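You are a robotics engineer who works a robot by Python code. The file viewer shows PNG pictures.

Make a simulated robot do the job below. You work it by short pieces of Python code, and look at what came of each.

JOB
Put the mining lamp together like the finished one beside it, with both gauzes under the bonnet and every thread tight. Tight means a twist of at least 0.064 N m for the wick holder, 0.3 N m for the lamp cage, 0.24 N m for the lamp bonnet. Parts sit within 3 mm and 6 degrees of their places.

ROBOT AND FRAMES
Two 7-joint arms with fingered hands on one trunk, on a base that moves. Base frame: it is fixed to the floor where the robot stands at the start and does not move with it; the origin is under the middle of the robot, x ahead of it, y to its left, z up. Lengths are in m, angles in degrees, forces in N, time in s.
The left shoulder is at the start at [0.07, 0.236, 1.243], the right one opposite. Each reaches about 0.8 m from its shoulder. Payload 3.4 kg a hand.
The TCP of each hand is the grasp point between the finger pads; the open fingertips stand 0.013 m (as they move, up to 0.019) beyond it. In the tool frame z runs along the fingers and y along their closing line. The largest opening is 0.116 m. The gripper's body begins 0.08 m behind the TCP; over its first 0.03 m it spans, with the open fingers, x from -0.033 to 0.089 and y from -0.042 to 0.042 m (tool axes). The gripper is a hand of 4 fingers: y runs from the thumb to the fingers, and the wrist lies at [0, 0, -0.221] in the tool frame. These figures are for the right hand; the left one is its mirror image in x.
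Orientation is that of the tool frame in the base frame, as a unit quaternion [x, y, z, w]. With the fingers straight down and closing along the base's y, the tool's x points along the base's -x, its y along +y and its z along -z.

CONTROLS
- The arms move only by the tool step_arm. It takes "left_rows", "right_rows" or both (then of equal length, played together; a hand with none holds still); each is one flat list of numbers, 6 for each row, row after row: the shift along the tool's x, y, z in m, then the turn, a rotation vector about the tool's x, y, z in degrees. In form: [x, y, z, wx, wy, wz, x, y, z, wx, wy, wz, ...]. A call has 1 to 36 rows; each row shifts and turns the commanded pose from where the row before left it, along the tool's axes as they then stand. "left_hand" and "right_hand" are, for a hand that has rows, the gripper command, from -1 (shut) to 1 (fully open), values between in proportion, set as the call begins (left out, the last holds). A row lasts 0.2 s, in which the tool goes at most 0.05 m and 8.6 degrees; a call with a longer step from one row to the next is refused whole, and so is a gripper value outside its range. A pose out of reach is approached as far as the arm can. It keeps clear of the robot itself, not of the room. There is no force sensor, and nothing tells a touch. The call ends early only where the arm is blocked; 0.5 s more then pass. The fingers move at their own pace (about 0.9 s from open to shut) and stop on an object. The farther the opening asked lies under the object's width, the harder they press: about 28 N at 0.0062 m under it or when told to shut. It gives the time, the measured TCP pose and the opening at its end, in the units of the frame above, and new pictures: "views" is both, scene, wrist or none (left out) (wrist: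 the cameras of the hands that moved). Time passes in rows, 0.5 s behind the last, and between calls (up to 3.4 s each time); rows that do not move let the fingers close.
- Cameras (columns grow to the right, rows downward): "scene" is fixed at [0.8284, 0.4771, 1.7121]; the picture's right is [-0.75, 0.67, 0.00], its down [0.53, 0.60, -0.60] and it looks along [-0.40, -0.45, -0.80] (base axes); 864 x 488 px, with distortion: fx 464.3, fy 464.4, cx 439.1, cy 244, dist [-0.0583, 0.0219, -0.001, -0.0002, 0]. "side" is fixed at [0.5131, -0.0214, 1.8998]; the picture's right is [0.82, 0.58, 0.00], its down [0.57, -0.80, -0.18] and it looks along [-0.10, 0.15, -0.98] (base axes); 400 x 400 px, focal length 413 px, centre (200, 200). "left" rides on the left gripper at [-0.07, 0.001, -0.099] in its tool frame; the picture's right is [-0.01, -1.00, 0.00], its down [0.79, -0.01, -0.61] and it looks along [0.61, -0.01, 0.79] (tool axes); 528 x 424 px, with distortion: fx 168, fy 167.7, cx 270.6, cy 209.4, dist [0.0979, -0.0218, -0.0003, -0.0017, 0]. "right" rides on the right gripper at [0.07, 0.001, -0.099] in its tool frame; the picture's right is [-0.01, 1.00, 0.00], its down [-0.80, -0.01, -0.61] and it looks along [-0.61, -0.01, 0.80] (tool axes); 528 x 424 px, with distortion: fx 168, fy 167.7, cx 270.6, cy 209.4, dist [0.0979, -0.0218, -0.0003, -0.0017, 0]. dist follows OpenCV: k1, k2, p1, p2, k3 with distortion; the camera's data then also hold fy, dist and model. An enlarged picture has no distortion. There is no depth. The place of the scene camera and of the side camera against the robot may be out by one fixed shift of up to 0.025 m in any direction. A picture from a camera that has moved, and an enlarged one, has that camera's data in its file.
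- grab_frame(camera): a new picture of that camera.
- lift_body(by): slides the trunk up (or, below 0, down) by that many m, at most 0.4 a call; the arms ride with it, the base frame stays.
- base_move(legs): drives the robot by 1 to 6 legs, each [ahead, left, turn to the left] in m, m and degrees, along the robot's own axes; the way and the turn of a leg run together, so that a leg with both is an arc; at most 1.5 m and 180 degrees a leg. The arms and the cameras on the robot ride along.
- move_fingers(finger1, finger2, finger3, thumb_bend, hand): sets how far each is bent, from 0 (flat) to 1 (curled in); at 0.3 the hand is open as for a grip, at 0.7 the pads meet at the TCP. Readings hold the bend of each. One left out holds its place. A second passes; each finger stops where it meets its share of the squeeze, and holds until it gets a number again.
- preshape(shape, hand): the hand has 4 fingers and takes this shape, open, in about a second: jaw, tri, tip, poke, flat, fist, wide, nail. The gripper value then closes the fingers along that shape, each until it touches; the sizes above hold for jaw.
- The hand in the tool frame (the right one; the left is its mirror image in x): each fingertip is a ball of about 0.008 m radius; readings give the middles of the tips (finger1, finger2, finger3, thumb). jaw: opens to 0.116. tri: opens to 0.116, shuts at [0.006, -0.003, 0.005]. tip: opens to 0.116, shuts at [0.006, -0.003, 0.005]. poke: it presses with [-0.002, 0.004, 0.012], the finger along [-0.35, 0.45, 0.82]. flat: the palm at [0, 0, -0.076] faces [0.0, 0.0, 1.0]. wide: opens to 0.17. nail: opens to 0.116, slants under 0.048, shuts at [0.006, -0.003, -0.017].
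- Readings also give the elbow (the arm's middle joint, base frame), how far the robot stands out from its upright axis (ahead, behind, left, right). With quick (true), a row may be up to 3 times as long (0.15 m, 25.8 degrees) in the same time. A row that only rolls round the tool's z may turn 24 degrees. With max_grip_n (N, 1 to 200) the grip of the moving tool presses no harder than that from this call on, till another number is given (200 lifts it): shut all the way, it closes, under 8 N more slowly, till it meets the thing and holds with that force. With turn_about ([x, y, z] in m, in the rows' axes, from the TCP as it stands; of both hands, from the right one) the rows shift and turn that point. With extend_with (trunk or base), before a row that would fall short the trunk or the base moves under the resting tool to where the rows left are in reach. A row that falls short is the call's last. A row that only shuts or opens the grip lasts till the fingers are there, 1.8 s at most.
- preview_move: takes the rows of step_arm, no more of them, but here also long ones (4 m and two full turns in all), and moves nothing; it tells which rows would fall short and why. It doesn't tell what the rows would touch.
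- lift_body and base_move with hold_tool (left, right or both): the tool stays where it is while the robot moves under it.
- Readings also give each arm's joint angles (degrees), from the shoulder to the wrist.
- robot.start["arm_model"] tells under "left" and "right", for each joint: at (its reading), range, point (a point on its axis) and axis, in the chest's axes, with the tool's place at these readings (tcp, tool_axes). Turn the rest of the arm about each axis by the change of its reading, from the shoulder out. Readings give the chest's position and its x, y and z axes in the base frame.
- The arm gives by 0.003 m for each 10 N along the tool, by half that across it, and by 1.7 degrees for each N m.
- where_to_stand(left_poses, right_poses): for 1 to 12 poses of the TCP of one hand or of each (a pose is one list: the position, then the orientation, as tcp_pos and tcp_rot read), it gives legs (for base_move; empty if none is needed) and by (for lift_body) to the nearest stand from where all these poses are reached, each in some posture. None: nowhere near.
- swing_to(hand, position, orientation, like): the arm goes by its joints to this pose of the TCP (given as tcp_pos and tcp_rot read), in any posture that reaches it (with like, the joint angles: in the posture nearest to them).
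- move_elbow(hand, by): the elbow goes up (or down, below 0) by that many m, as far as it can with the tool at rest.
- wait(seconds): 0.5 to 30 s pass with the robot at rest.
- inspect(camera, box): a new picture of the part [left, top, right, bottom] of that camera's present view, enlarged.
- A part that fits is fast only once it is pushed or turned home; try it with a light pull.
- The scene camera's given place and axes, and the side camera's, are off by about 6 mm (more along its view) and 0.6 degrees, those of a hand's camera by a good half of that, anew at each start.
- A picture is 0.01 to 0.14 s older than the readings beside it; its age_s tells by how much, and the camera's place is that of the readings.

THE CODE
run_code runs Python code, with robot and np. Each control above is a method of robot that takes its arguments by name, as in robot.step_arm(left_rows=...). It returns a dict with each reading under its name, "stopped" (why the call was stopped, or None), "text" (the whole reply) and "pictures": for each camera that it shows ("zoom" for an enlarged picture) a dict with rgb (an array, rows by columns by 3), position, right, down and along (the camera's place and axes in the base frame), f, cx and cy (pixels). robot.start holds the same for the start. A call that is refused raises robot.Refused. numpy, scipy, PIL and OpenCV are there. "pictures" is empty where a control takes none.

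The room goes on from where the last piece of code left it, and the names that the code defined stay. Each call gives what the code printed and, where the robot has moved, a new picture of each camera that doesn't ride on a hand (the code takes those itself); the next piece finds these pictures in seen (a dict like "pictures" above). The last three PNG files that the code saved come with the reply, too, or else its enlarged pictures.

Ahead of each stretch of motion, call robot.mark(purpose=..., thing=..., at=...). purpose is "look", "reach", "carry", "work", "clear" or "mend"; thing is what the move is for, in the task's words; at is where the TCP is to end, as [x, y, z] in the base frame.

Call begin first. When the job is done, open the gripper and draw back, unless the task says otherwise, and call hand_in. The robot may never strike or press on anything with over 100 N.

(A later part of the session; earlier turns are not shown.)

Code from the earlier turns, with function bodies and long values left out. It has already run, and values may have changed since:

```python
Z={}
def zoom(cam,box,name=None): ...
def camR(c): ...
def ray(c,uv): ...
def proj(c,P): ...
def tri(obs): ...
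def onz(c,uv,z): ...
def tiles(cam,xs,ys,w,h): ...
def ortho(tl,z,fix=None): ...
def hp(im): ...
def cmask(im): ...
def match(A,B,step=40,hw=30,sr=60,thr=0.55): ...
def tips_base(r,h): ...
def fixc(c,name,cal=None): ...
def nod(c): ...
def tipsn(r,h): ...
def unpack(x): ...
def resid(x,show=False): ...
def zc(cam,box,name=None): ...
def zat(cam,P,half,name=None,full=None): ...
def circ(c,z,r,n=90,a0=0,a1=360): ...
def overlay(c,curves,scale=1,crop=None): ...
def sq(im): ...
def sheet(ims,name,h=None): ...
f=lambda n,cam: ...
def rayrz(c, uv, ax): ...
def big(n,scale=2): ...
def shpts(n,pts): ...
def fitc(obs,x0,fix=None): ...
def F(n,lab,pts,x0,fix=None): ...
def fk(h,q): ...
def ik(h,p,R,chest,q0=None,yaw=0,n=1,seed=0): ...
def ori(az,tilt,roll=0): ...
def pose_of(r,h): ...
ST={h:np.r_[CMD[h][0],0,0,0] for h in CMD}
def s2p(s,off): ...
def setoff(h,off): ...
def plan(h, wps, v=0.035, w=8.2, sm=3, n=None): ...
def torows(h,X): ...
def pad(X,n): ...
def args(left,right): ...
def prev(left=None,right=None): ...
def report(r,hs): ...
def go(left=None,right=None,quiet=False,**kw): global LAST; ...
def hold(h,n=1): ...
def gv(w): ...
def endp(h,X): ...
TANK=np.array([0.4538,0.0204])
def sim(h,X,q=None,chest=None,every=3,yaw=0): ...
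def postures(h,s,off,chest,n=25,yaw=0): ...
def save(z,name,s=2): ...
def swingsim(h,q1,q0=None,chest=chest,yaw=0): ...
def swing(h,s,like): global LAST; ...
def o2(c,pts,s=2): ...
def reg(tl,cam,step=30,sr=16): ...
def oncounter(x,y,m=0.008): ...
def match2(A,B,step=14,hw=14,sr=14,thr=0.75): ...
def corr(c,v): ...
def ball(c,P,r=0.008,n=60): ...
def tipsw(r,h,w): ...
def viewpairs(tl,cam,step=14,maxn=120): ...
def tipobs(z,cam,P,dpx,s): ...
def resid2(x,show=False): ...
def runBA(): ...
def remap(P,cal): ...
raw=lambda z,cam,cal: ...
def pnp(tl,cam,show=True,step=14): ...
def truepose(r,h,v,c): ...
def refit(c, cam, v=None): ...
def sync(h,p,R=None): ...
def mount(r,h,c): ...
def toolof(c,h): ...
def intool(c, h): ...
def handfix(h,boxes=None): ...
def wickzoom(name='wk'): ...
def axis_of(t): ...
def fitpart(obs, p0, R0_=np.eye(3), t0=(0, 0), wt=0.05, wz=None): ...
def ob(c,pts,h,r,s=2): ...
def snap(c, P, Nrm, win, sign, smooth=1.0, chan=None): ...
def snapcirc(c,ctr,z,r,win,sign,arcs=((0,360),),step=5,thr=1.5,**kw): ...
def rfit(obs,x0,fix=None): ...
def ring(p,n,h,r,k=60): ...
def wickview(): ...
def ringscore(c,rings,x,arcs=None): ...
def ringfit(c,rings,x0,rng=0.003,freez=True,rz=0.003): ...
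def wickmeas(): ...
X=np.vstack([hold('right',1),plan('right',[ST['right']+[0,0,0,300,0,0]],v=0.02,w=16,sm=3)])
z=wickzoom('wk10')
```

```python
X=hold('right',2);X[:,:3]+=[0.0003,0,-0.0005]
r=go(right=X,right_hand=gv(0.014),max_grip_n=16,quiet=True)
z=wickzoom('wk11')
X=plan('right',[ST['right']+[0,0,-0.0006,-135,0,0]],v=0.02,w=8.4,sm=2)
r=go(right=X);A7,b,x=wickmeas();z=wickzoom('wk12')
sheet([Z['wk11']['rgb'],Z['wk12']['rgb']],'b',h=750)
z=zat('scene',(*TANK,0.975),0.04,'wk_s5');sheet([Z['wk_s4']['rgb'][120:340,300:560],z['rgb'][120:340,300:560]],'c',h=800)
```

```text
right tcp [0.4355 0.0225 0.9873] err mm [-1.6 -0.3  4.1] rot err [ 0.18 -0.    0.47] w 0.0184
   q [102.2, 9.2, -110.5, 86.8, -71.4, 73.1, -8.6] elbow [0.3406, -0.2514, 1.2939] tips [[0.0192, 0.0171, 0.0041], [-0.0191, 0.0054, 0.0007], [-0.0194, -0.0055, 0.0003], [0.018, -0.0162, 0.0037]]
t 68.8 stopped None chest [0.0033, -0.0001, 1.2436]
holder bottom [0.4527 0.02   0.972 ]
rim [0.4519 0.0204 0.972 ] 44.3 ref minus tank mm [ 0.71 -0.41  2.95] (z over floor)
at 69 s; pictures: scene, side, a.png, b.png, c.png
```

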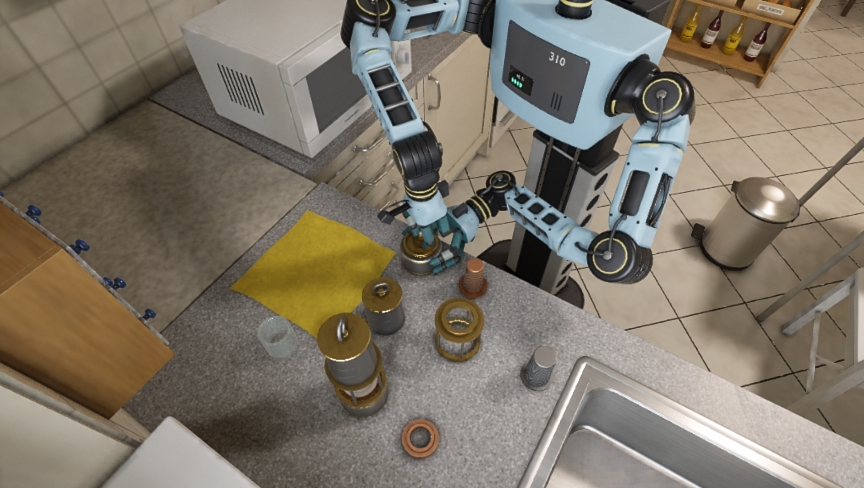

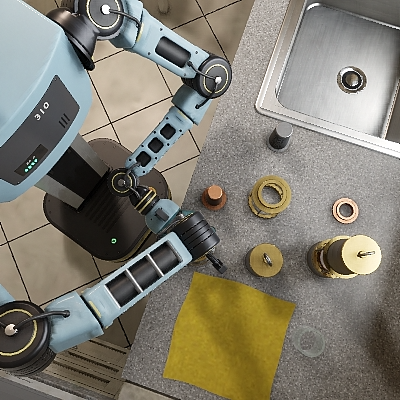

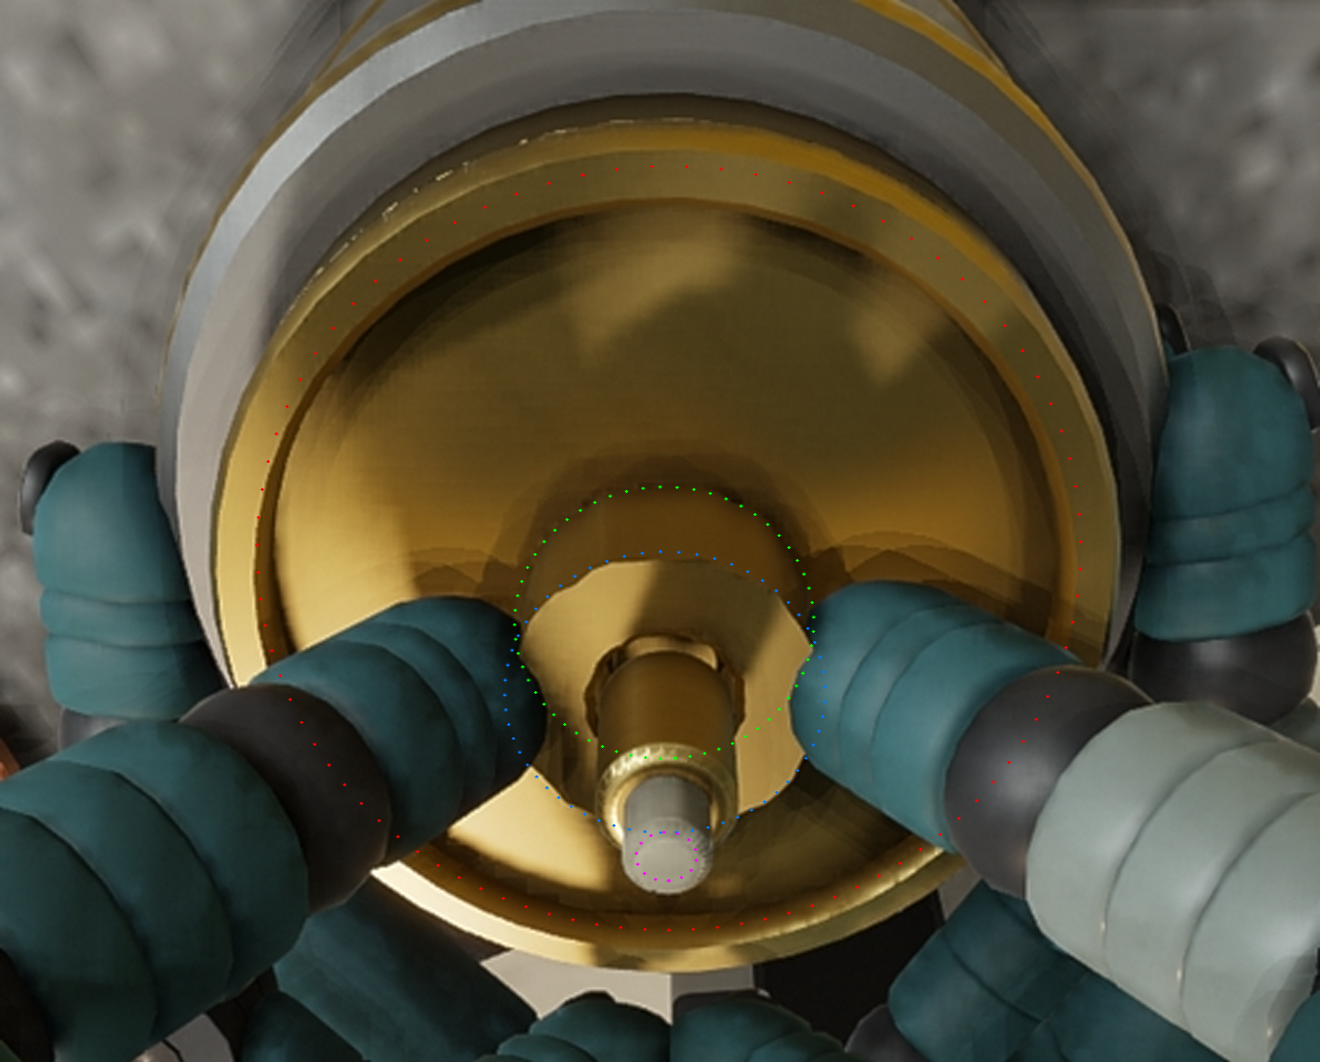

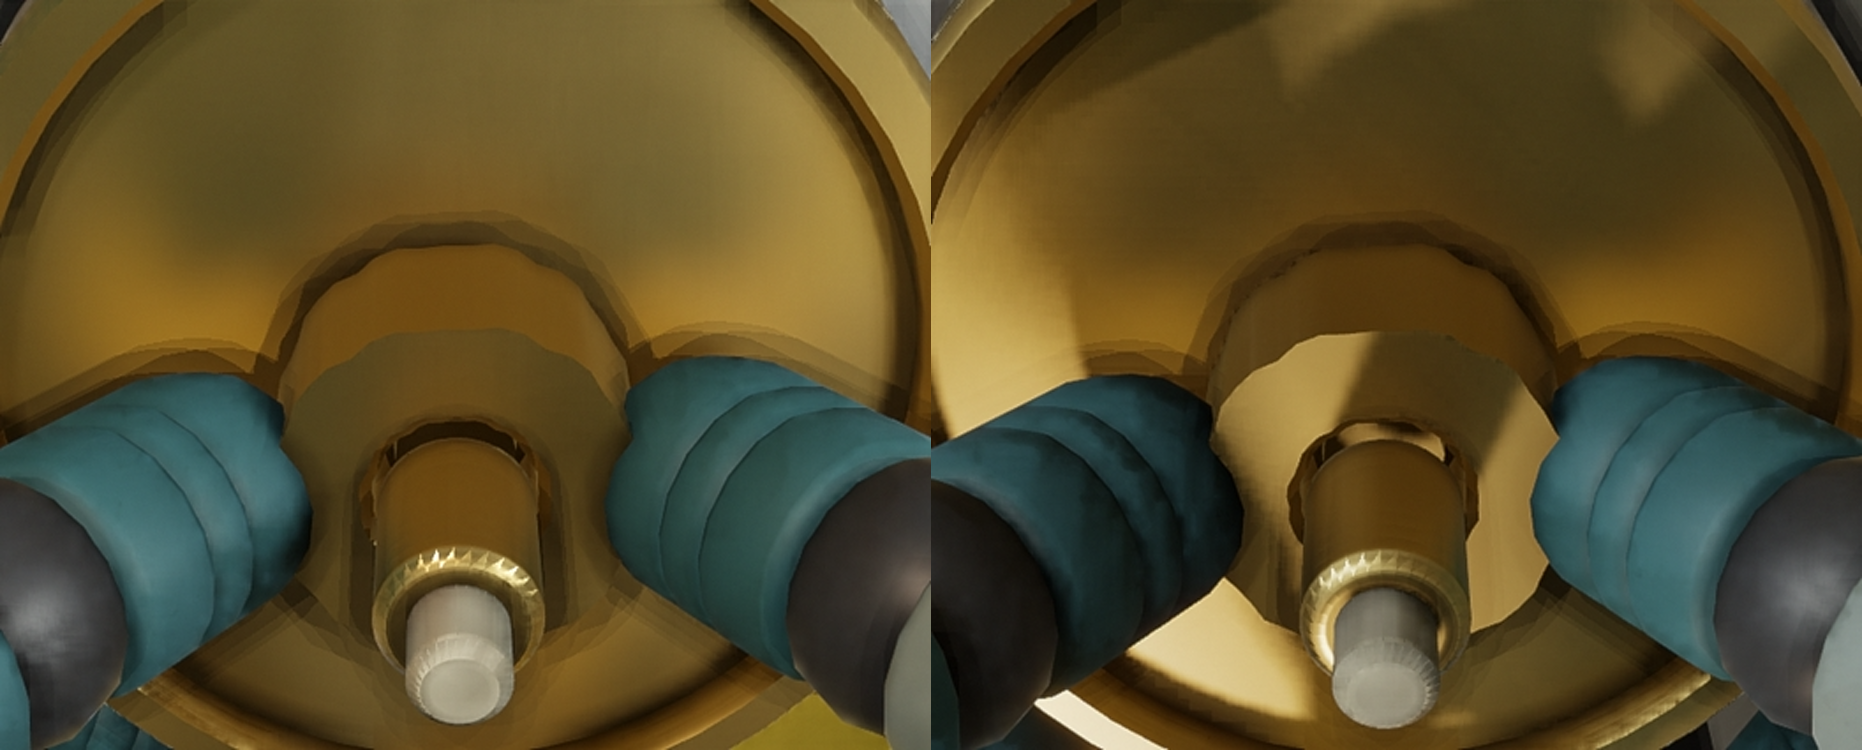

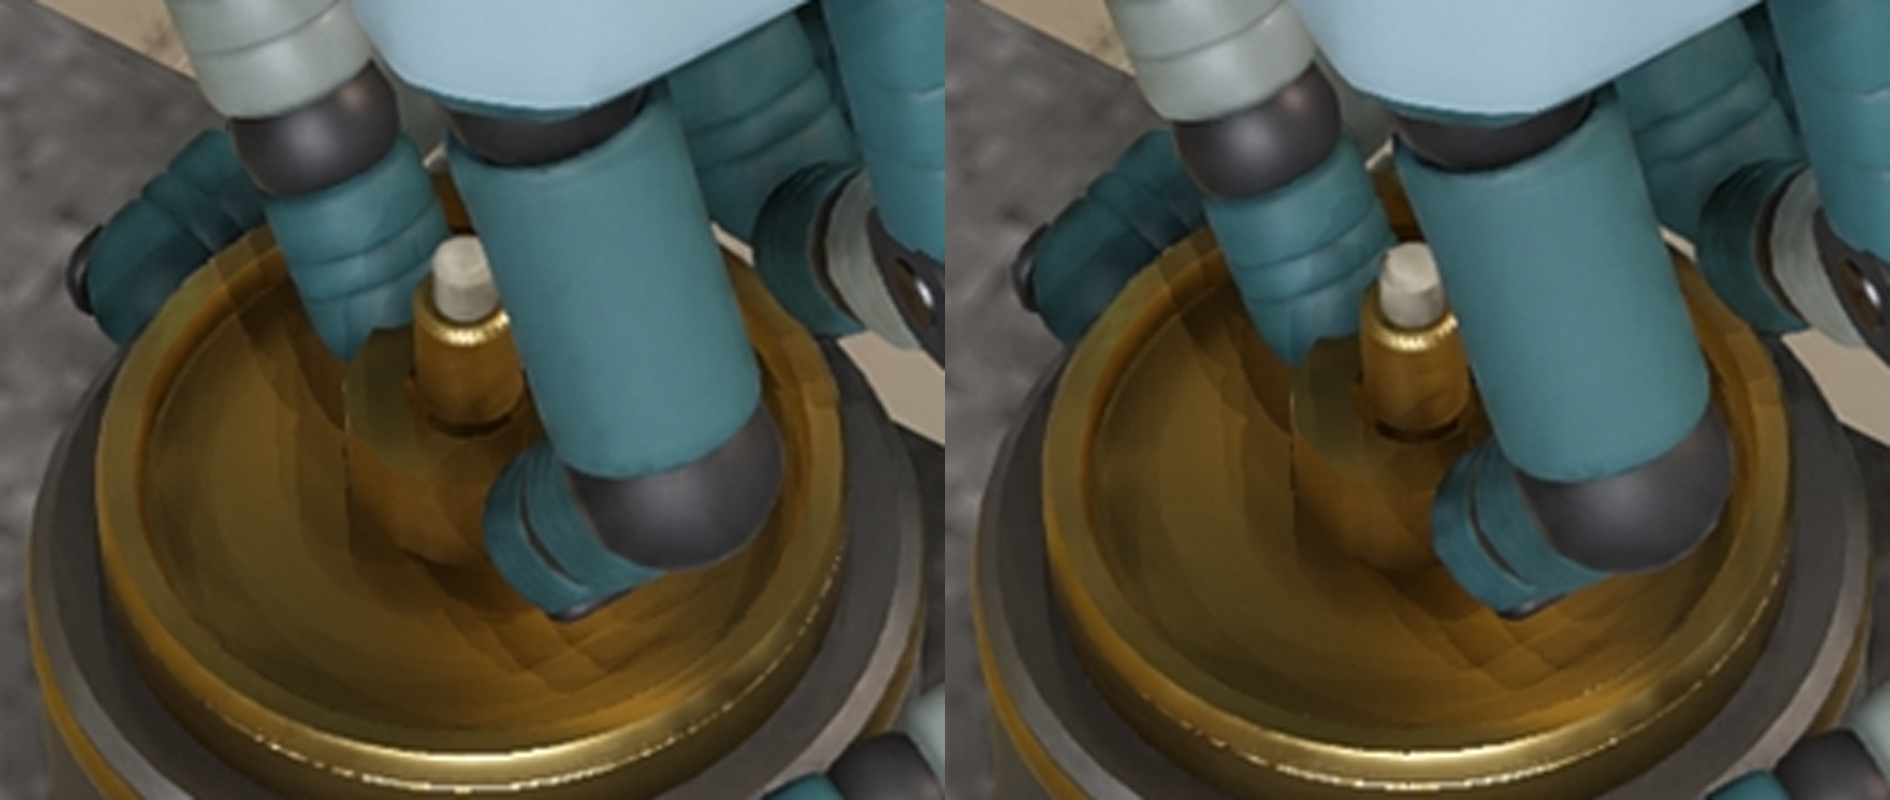

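```python
X=plan('right',[ST['right']+[-0.0003,0,0.0012,-20,0,0],ST['right']+[-0.0003,0,0.0012,-165,0,0]],v=0.02,w=8.4,sm=2)
robot.mark(purpose='work',thing='wick holder',at=endp('right',X))
r=go(right=X);A8,b,x=wickmeas();z=wickzoom('wk13')
sheet([Z['wk12']['rgb'],Z['wk13']['rgb']],'b',h=750)
```

```text
right tcp [0.4721 0.021  0.987 ] err mm [-1.  -0.2  2.6] rot err [ 0.15 -0.34  0.05] w 0.0179
   q [118.5, 0.0, -129.8, 87.1, -58.6, 54.8, 153.4] elbow [0.3192, -0.2161, 1.357] tips [[0.0192, 0.0171, 0.0041], [-0.0191, 0.0054, 0.0007], [-0.0194, -0.0055, 0.0003], [0.0189, -0.0164, 0.0045]]
t 73.5 stopped None chest [0.0032, -0.0005, 1.2434]
holder bottom [0.4537 0.0188 0.9716]
rim [0.4537 0.0193 0.9718] 48.0 ref minus tank mm [ 0.05 -0.56  2.8 ] (z over floor)
at 74 s; pictures: scene, side, a.png, b.png
```

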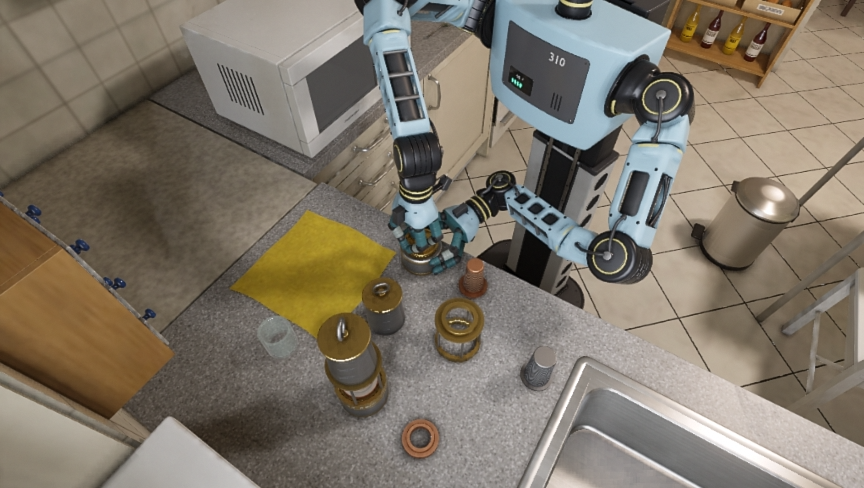

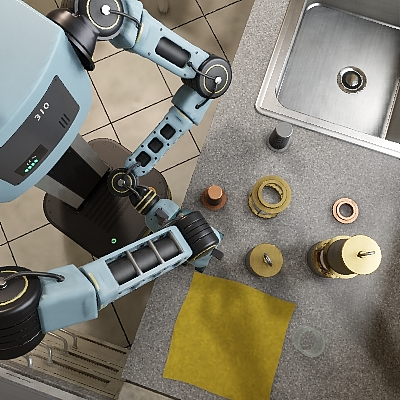

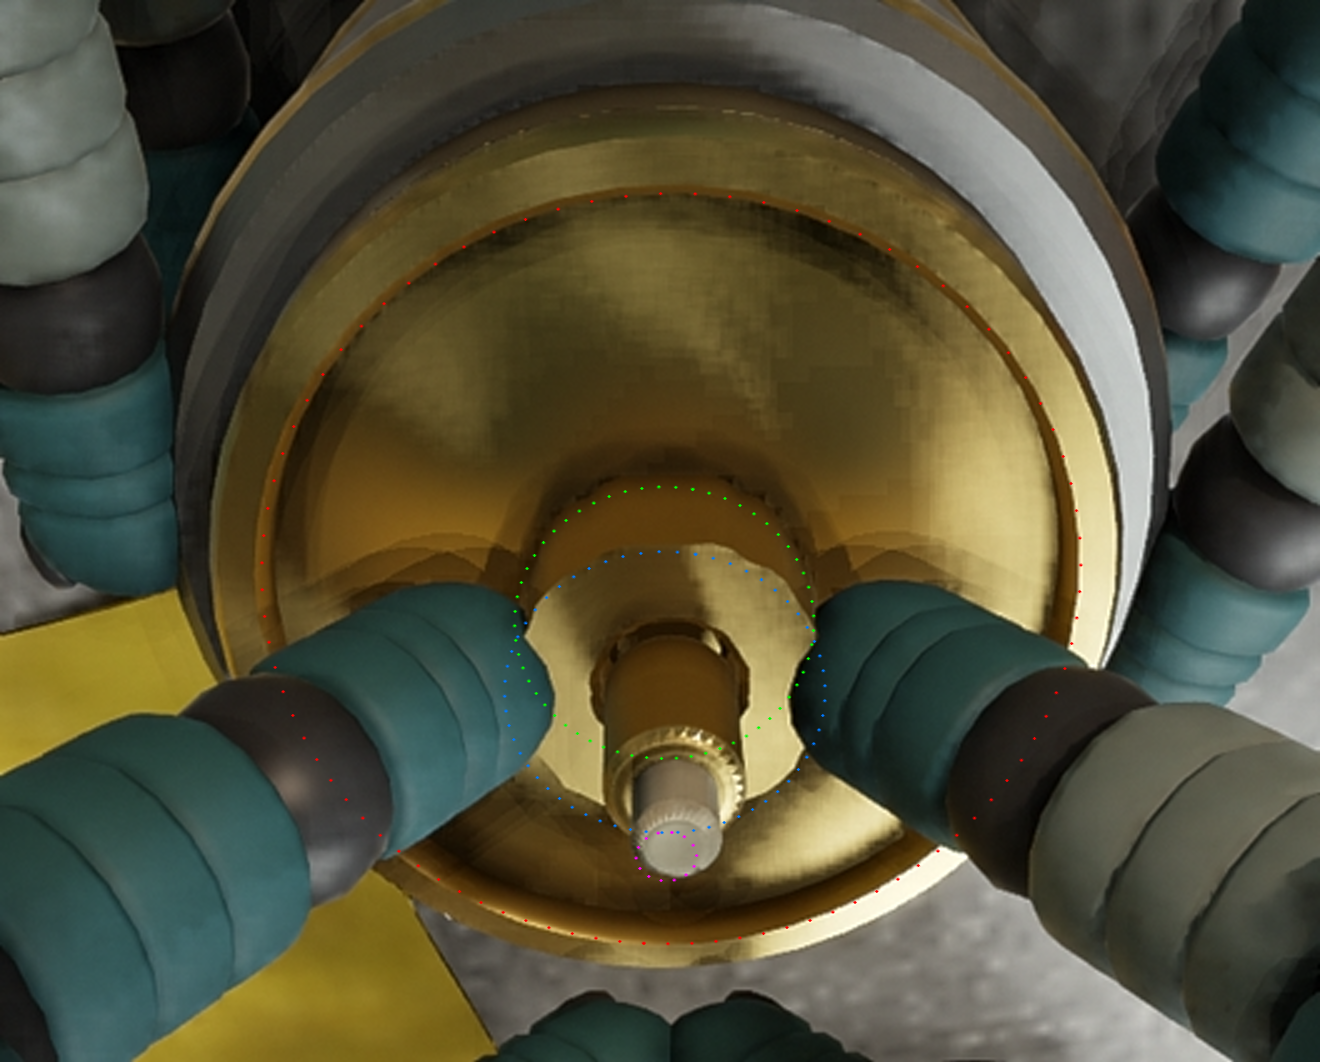

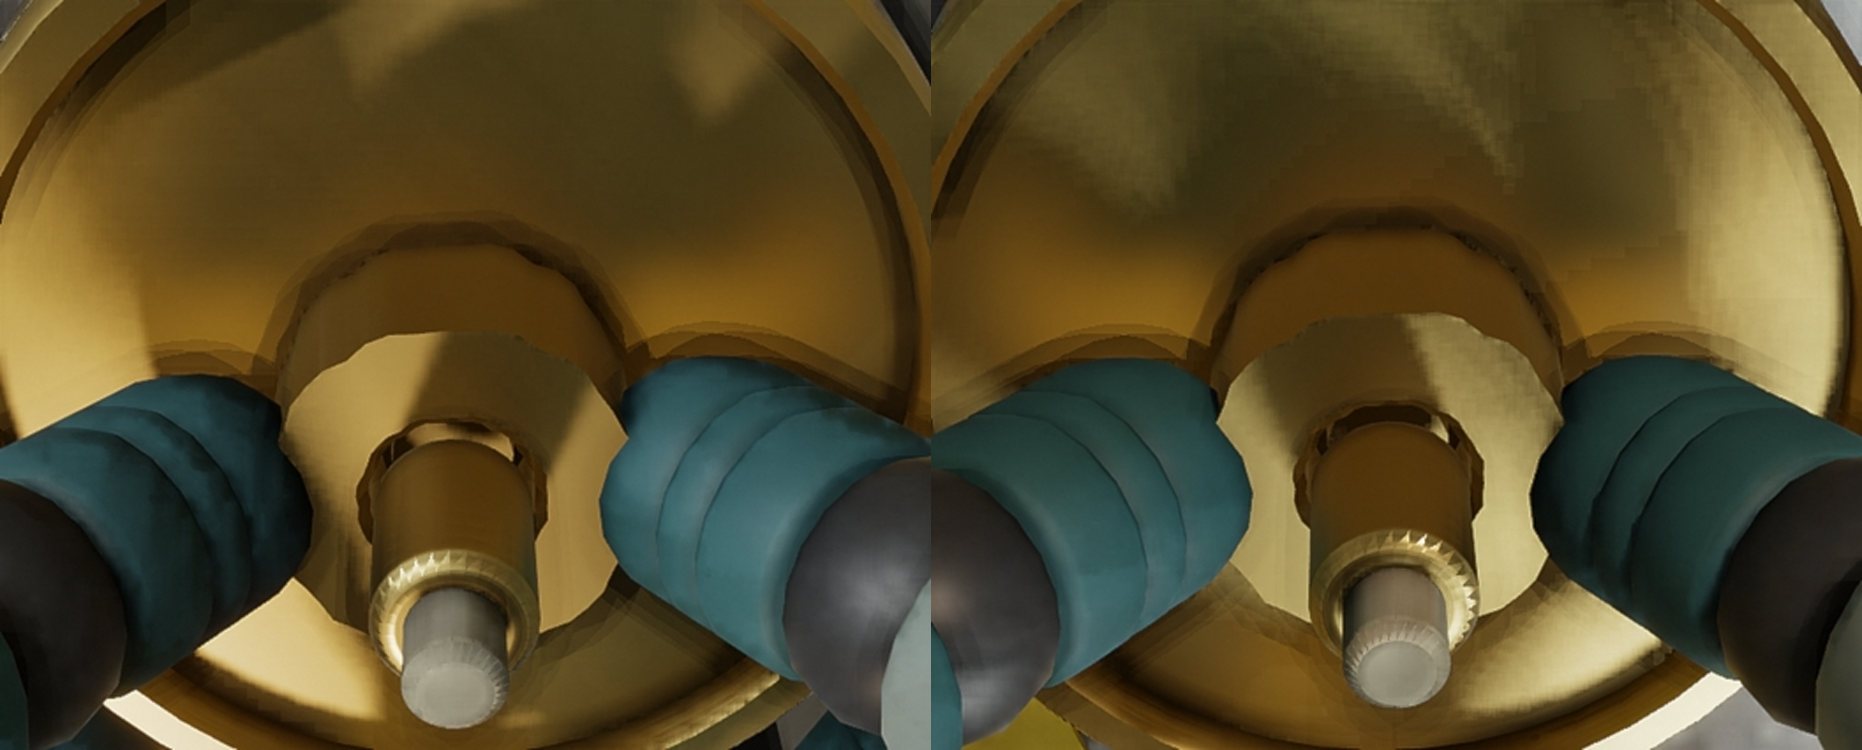

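```python
robot.mark(purpose='work',thing='wick holder',at=[0.4355,0.0225,0.985])
s0=ST['right'].copy()
X=np.vstack([hold('right',1),plan('right',[s0+[0,0,0.0025,30,0,0],s0+[0,0,0.0025,240,0,0],s0+[0.0003,0,-0.0008,300,0,0]],v=0.02,w=16,sm=3)])
r=go(right=X,right_hand=gv(0.033),quick=True)
A9,b,x=wickmeas();z=wickzoom('wk14');save(z,'b')
```

```text
right tcp [0.4653 0.0033 0.9869] err mm [-0.4 -1.3  3.3] rot err [0.61 0.   0.6 ] w 0.0347
   q [99.1, 10.8, -106.3, 87.1, -83.8, 78.3, -140.9] elbow [0.3394, -0.2617, 1.278] tips [[0.0185, 0.0236, 0.0046], [-0.0191, 0.0238, 0.0054], [-0.0188, -0.0238, 0.0041], [0.0191, -0.0252, 0.0037]]
t 79.0 stopped None chest [0.0032, -0.0005, 1.2433]
holder bottom [0.4539 0.0174 0.9734]
rim [0.4542 0.0178 0.9715] 45.8 ref minus tank mm [-0.28 -0.34  4.98] (z over floor)
at 79 s; pictures: scene, side, a.png, b.png
```

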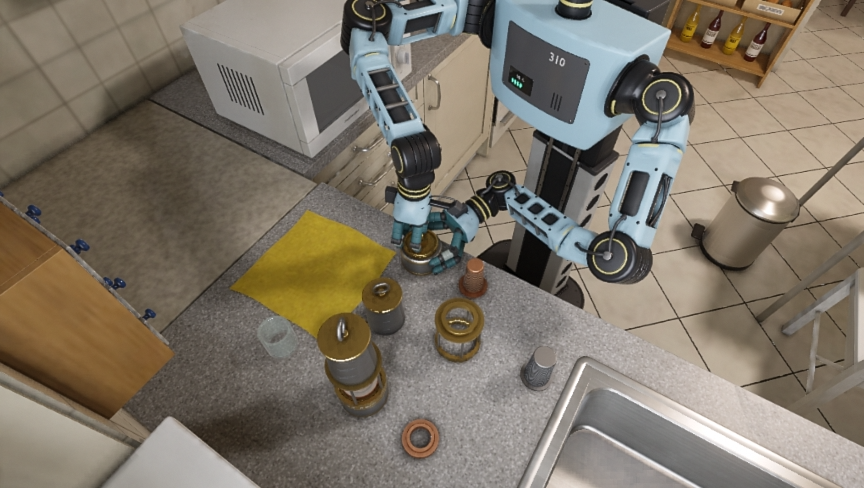

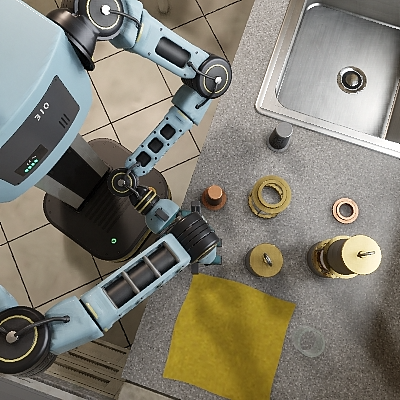

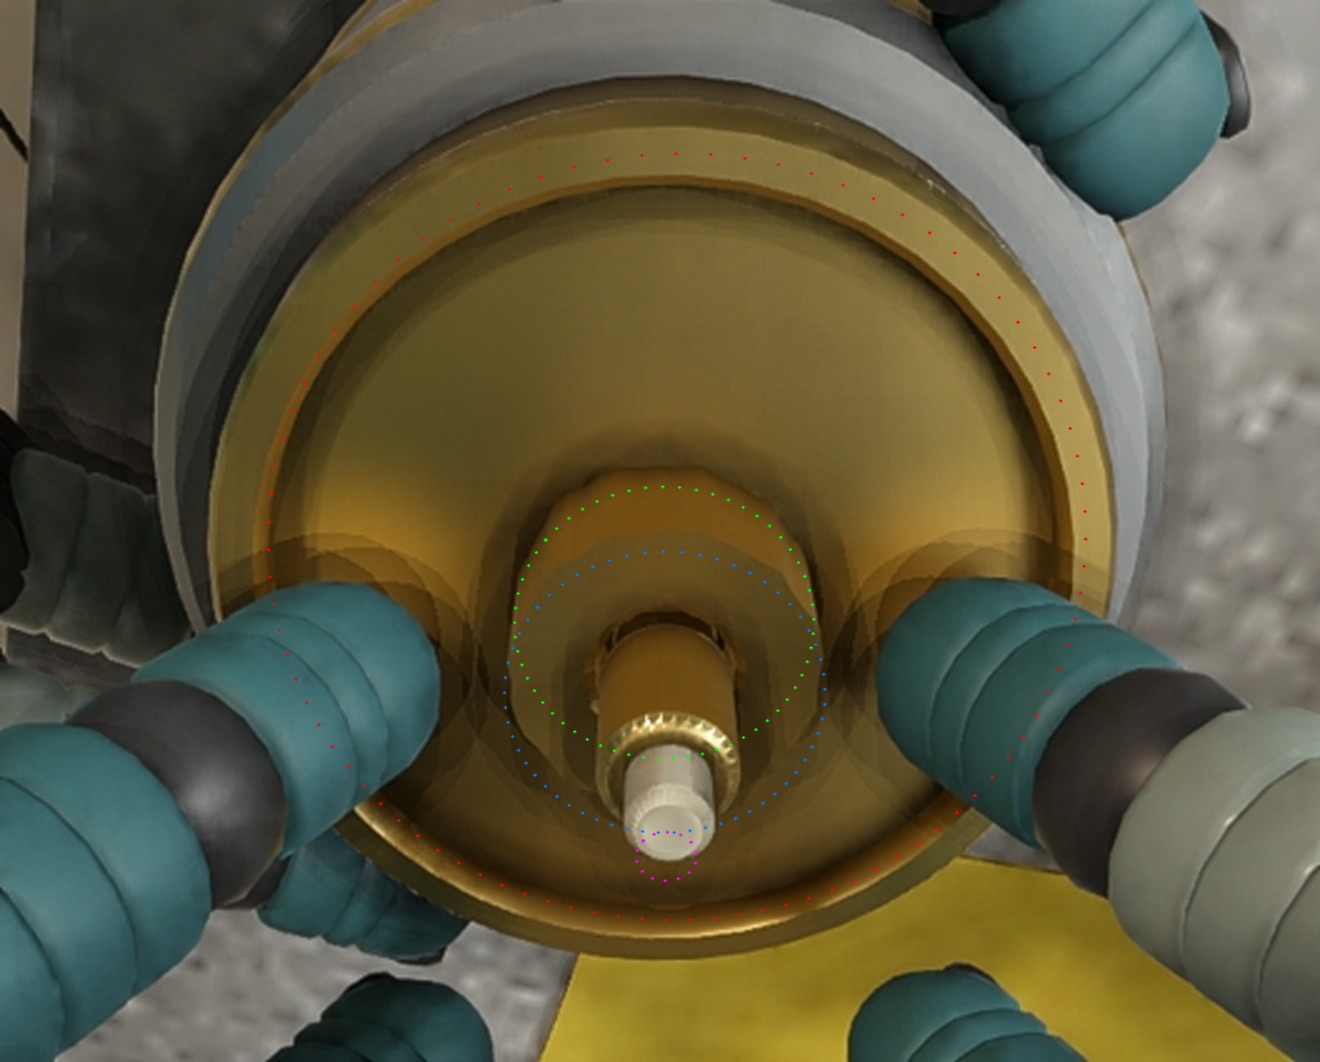

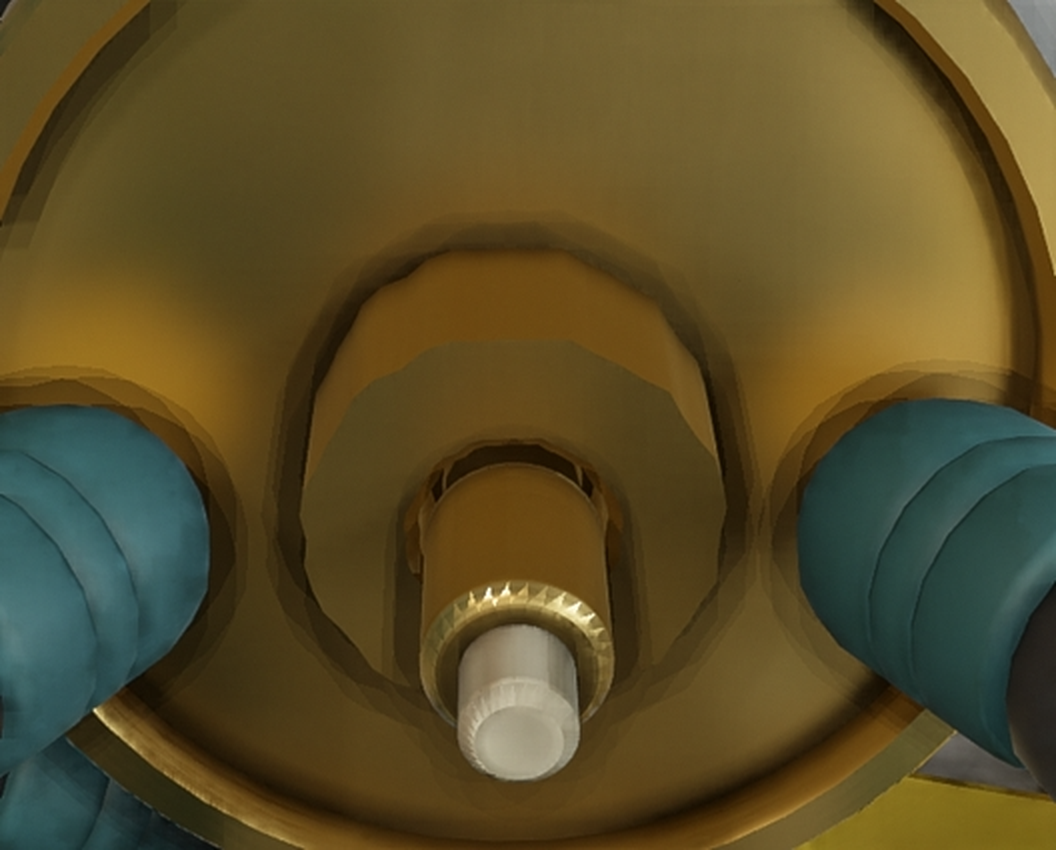

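```python
X=hold('right',2);X[:,:3]+=[-0.0006,0.0008,-0.0003]
r=go(right=X,right_hand=gv(0.014),max_grip_n=20,quiet=True)
z=wickzoom('wk15')
X=plan('right',[ST['right']+[0.0003,-0.0004,0,-135,0,0]],v=0.02,w=8.4,sm=2)
r=go(right=X);A10,b,x=wickmeas();z=wickzoom('wk16')
sheet([Z['wk15']['rgb'],Z['wk16']['rgb']],'b',h=750)
z=zat('scene',(*TANK,0.975),0.04,'wk_s6');sheet([Z['wk_s5']['rgb'][120:340,300:560],z['rgb'][120:340,300:560]],'c',h=800)
```

```text
right tcp [0.4366 0.0231 0.9872] err mm [-0.2 -0.1  3.9] rot err [0.3  0.1  0.23] w 0.018
   q [102.3, 9.2, -110.3, 86.7, -71.3, 73.2, -8.4] elbow [0.3392, -0.2536, 1.291] tips [[0.019, 0.016, 0.0054], [-0.0196, 0.0036, 0.0], [-0.0193, -0.0053, -0.0009], [0.0194, -0.0164, 0.0042]]
t 84.4 stopped None chest [0.0027, -0.0005, 1.2429]
holder bottom [0.4531 0.0196 0.9703]
rim [0.4538 0.019  0.9723] 39.4 ref minus tank mm [-0.71  0.55  1.  ] (z over floor)
at 84 s; pictures: scene, side, a.png, b.png, c.png
```

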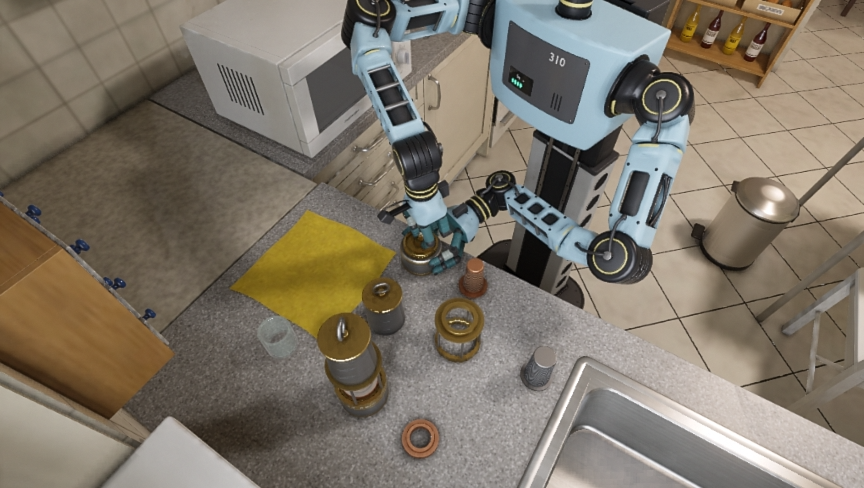

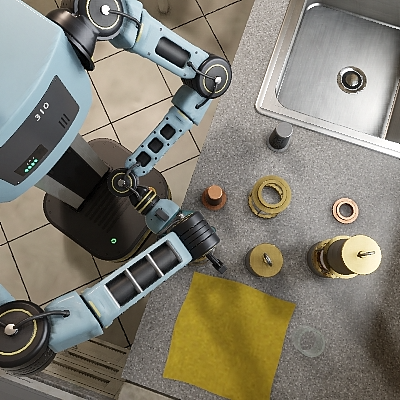

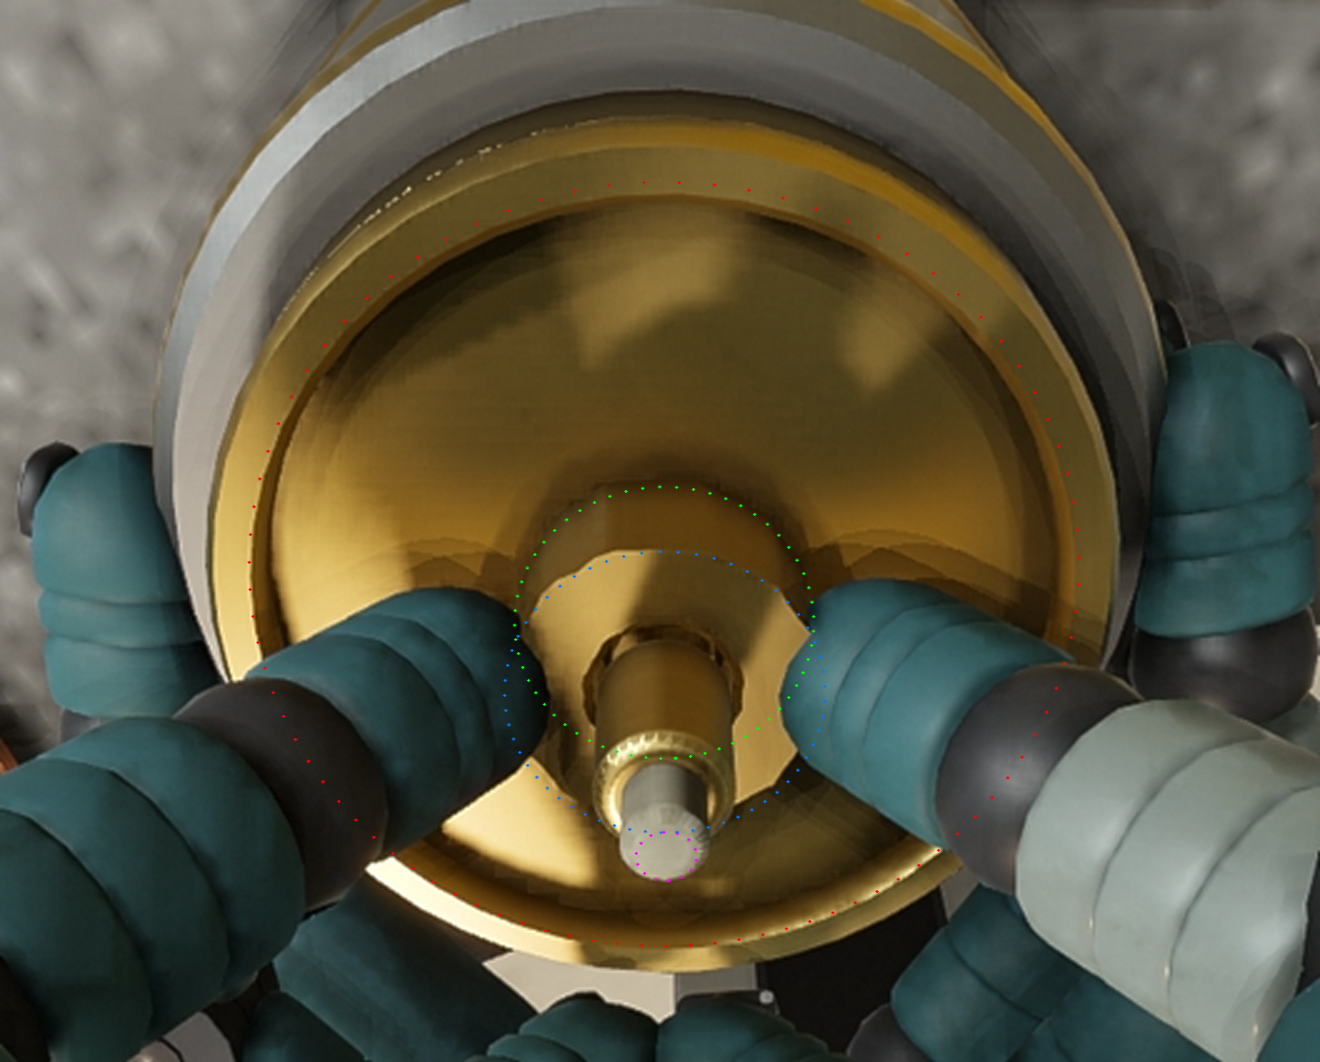

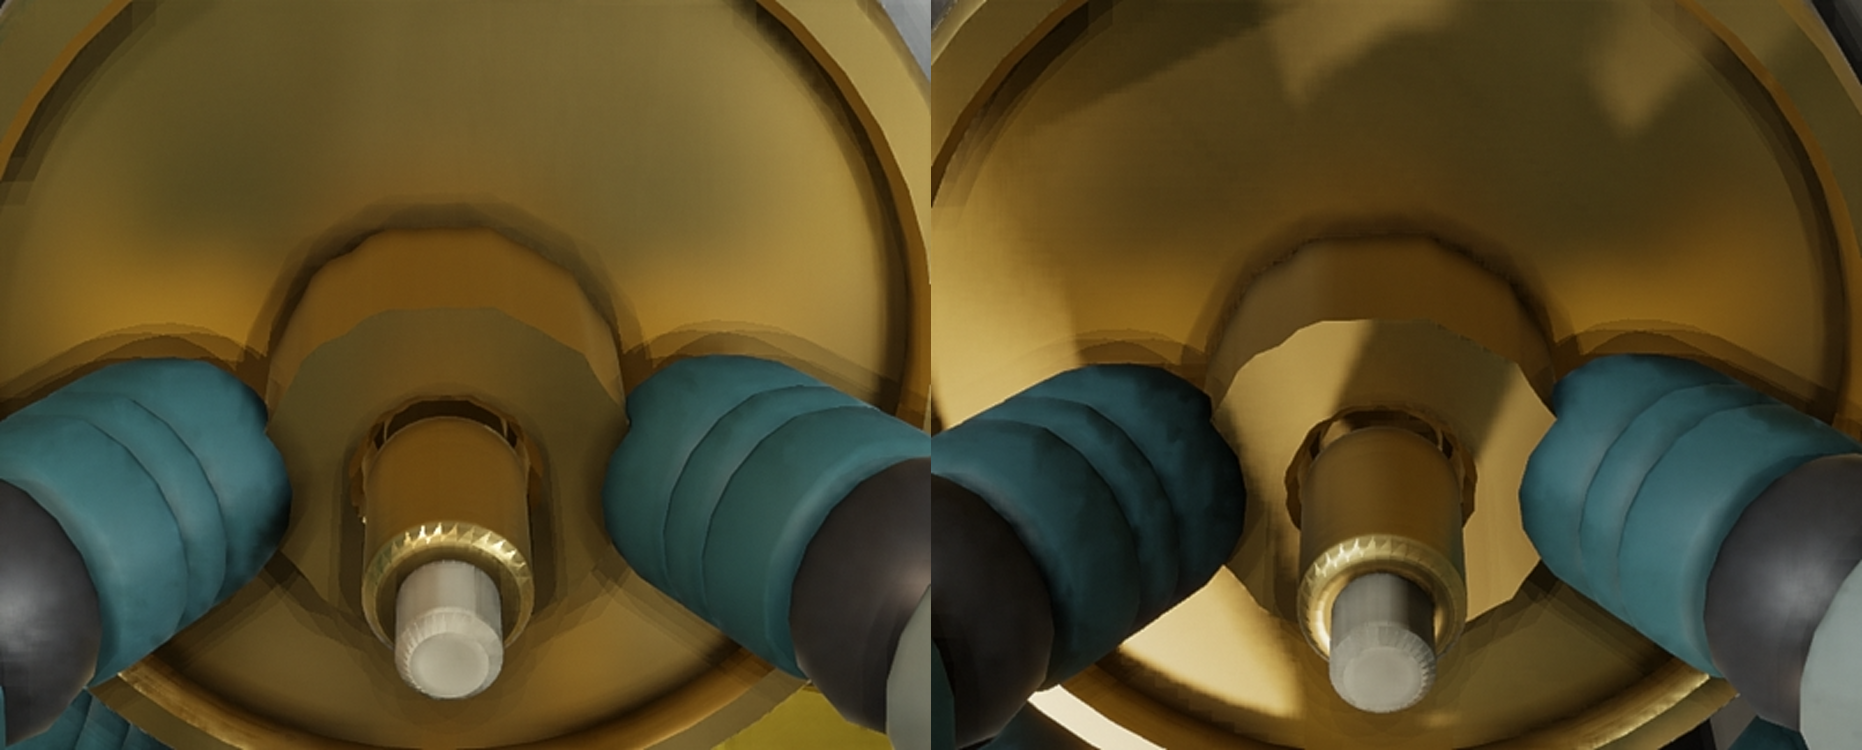

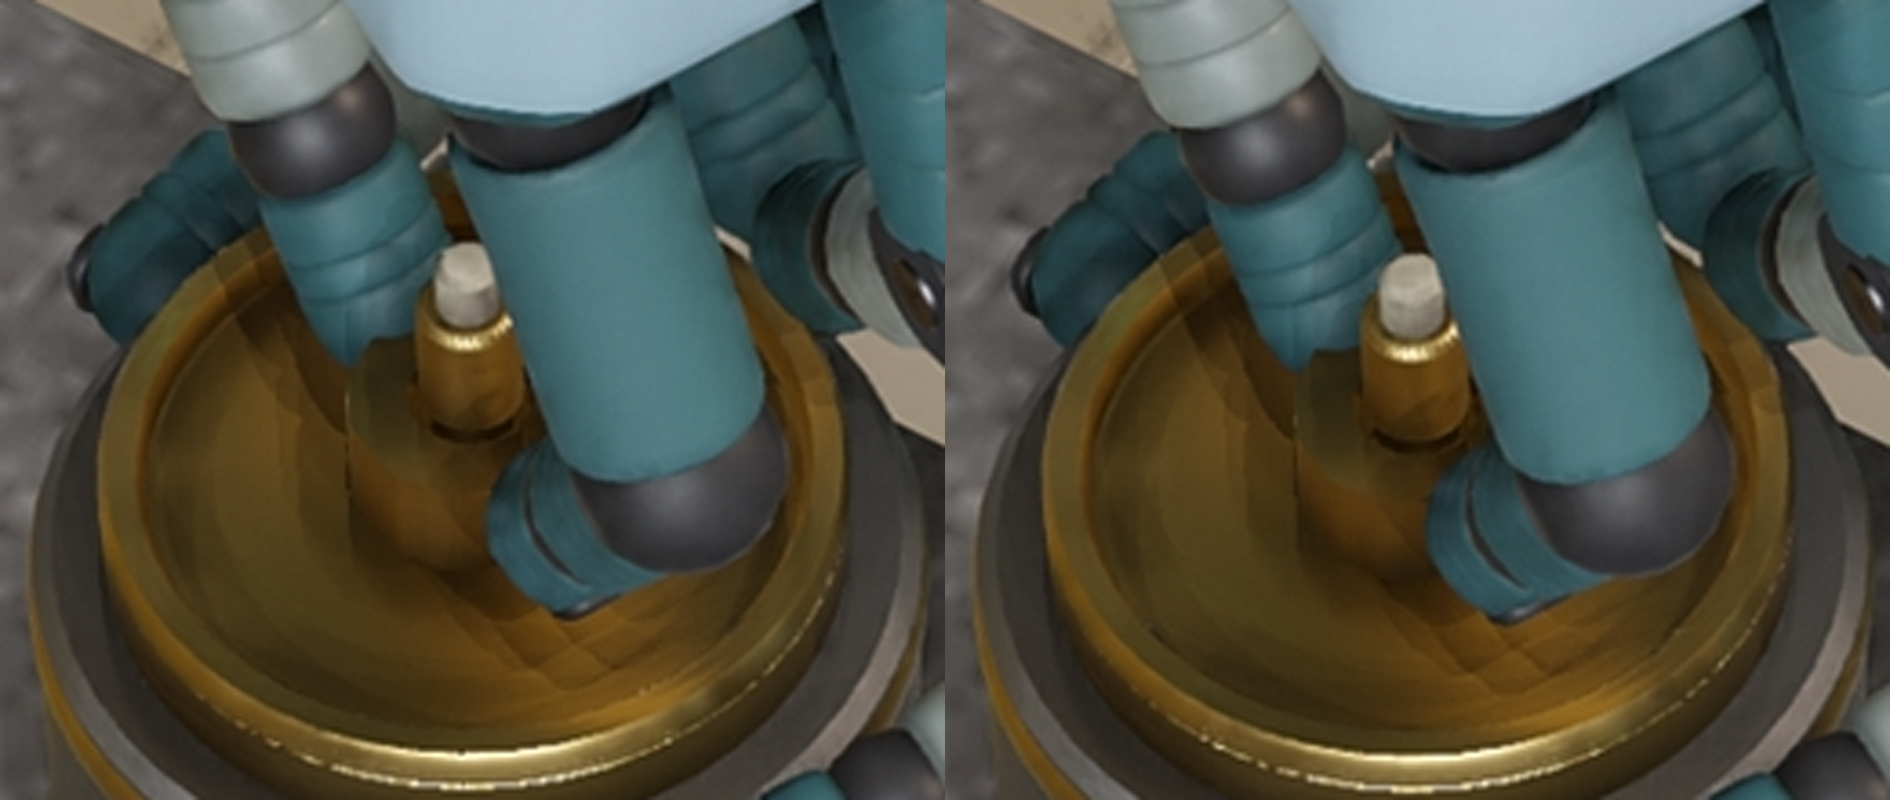

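```python
X=plan('right',[ST['right']+[0,0,0,-80,0,0]],v=0.02,w=8.4,sm=2)
robot.mark(purpose='work',thing='wick holder',at=endp('right',X))
r=go(right=X);A11,b,x=wickmeas();z=wickzoom('wk17')
sheet([Z['wk16']['rgb'],Z['wk17']['rgb']],'b',h=750)
```

```text
right tcp [0.4536 0.0402 0.9892] err mm [-1.3  1.9  5.9] rot err [ 0.49 -0.18  0.48] w 0.0174
   q [108.4, 6.5, -117.2, 86.8, -67.0, 62.4, 70.4] elbow [0.3351, -0.2385, 1.315] tips [[0.0197, 0.0163, 0.0035], [-0.0196, 0.0036, 0.0], [-0.0188, -0.0067, 0.0007], [0.0179, -0.0162, 0.0041]]
t 87.4 stopped None chest [0.0033, 0.0019, 1.2422]
holder bottom [0.4537 0.0214 0.9725]
rim [0.4543 0.0163 0.9729] 66.0 ref minus tank mm [-0.6   5.08  2.59] (z over floor)
at 87 s; pictures: scene, side, a.png, b.png
```

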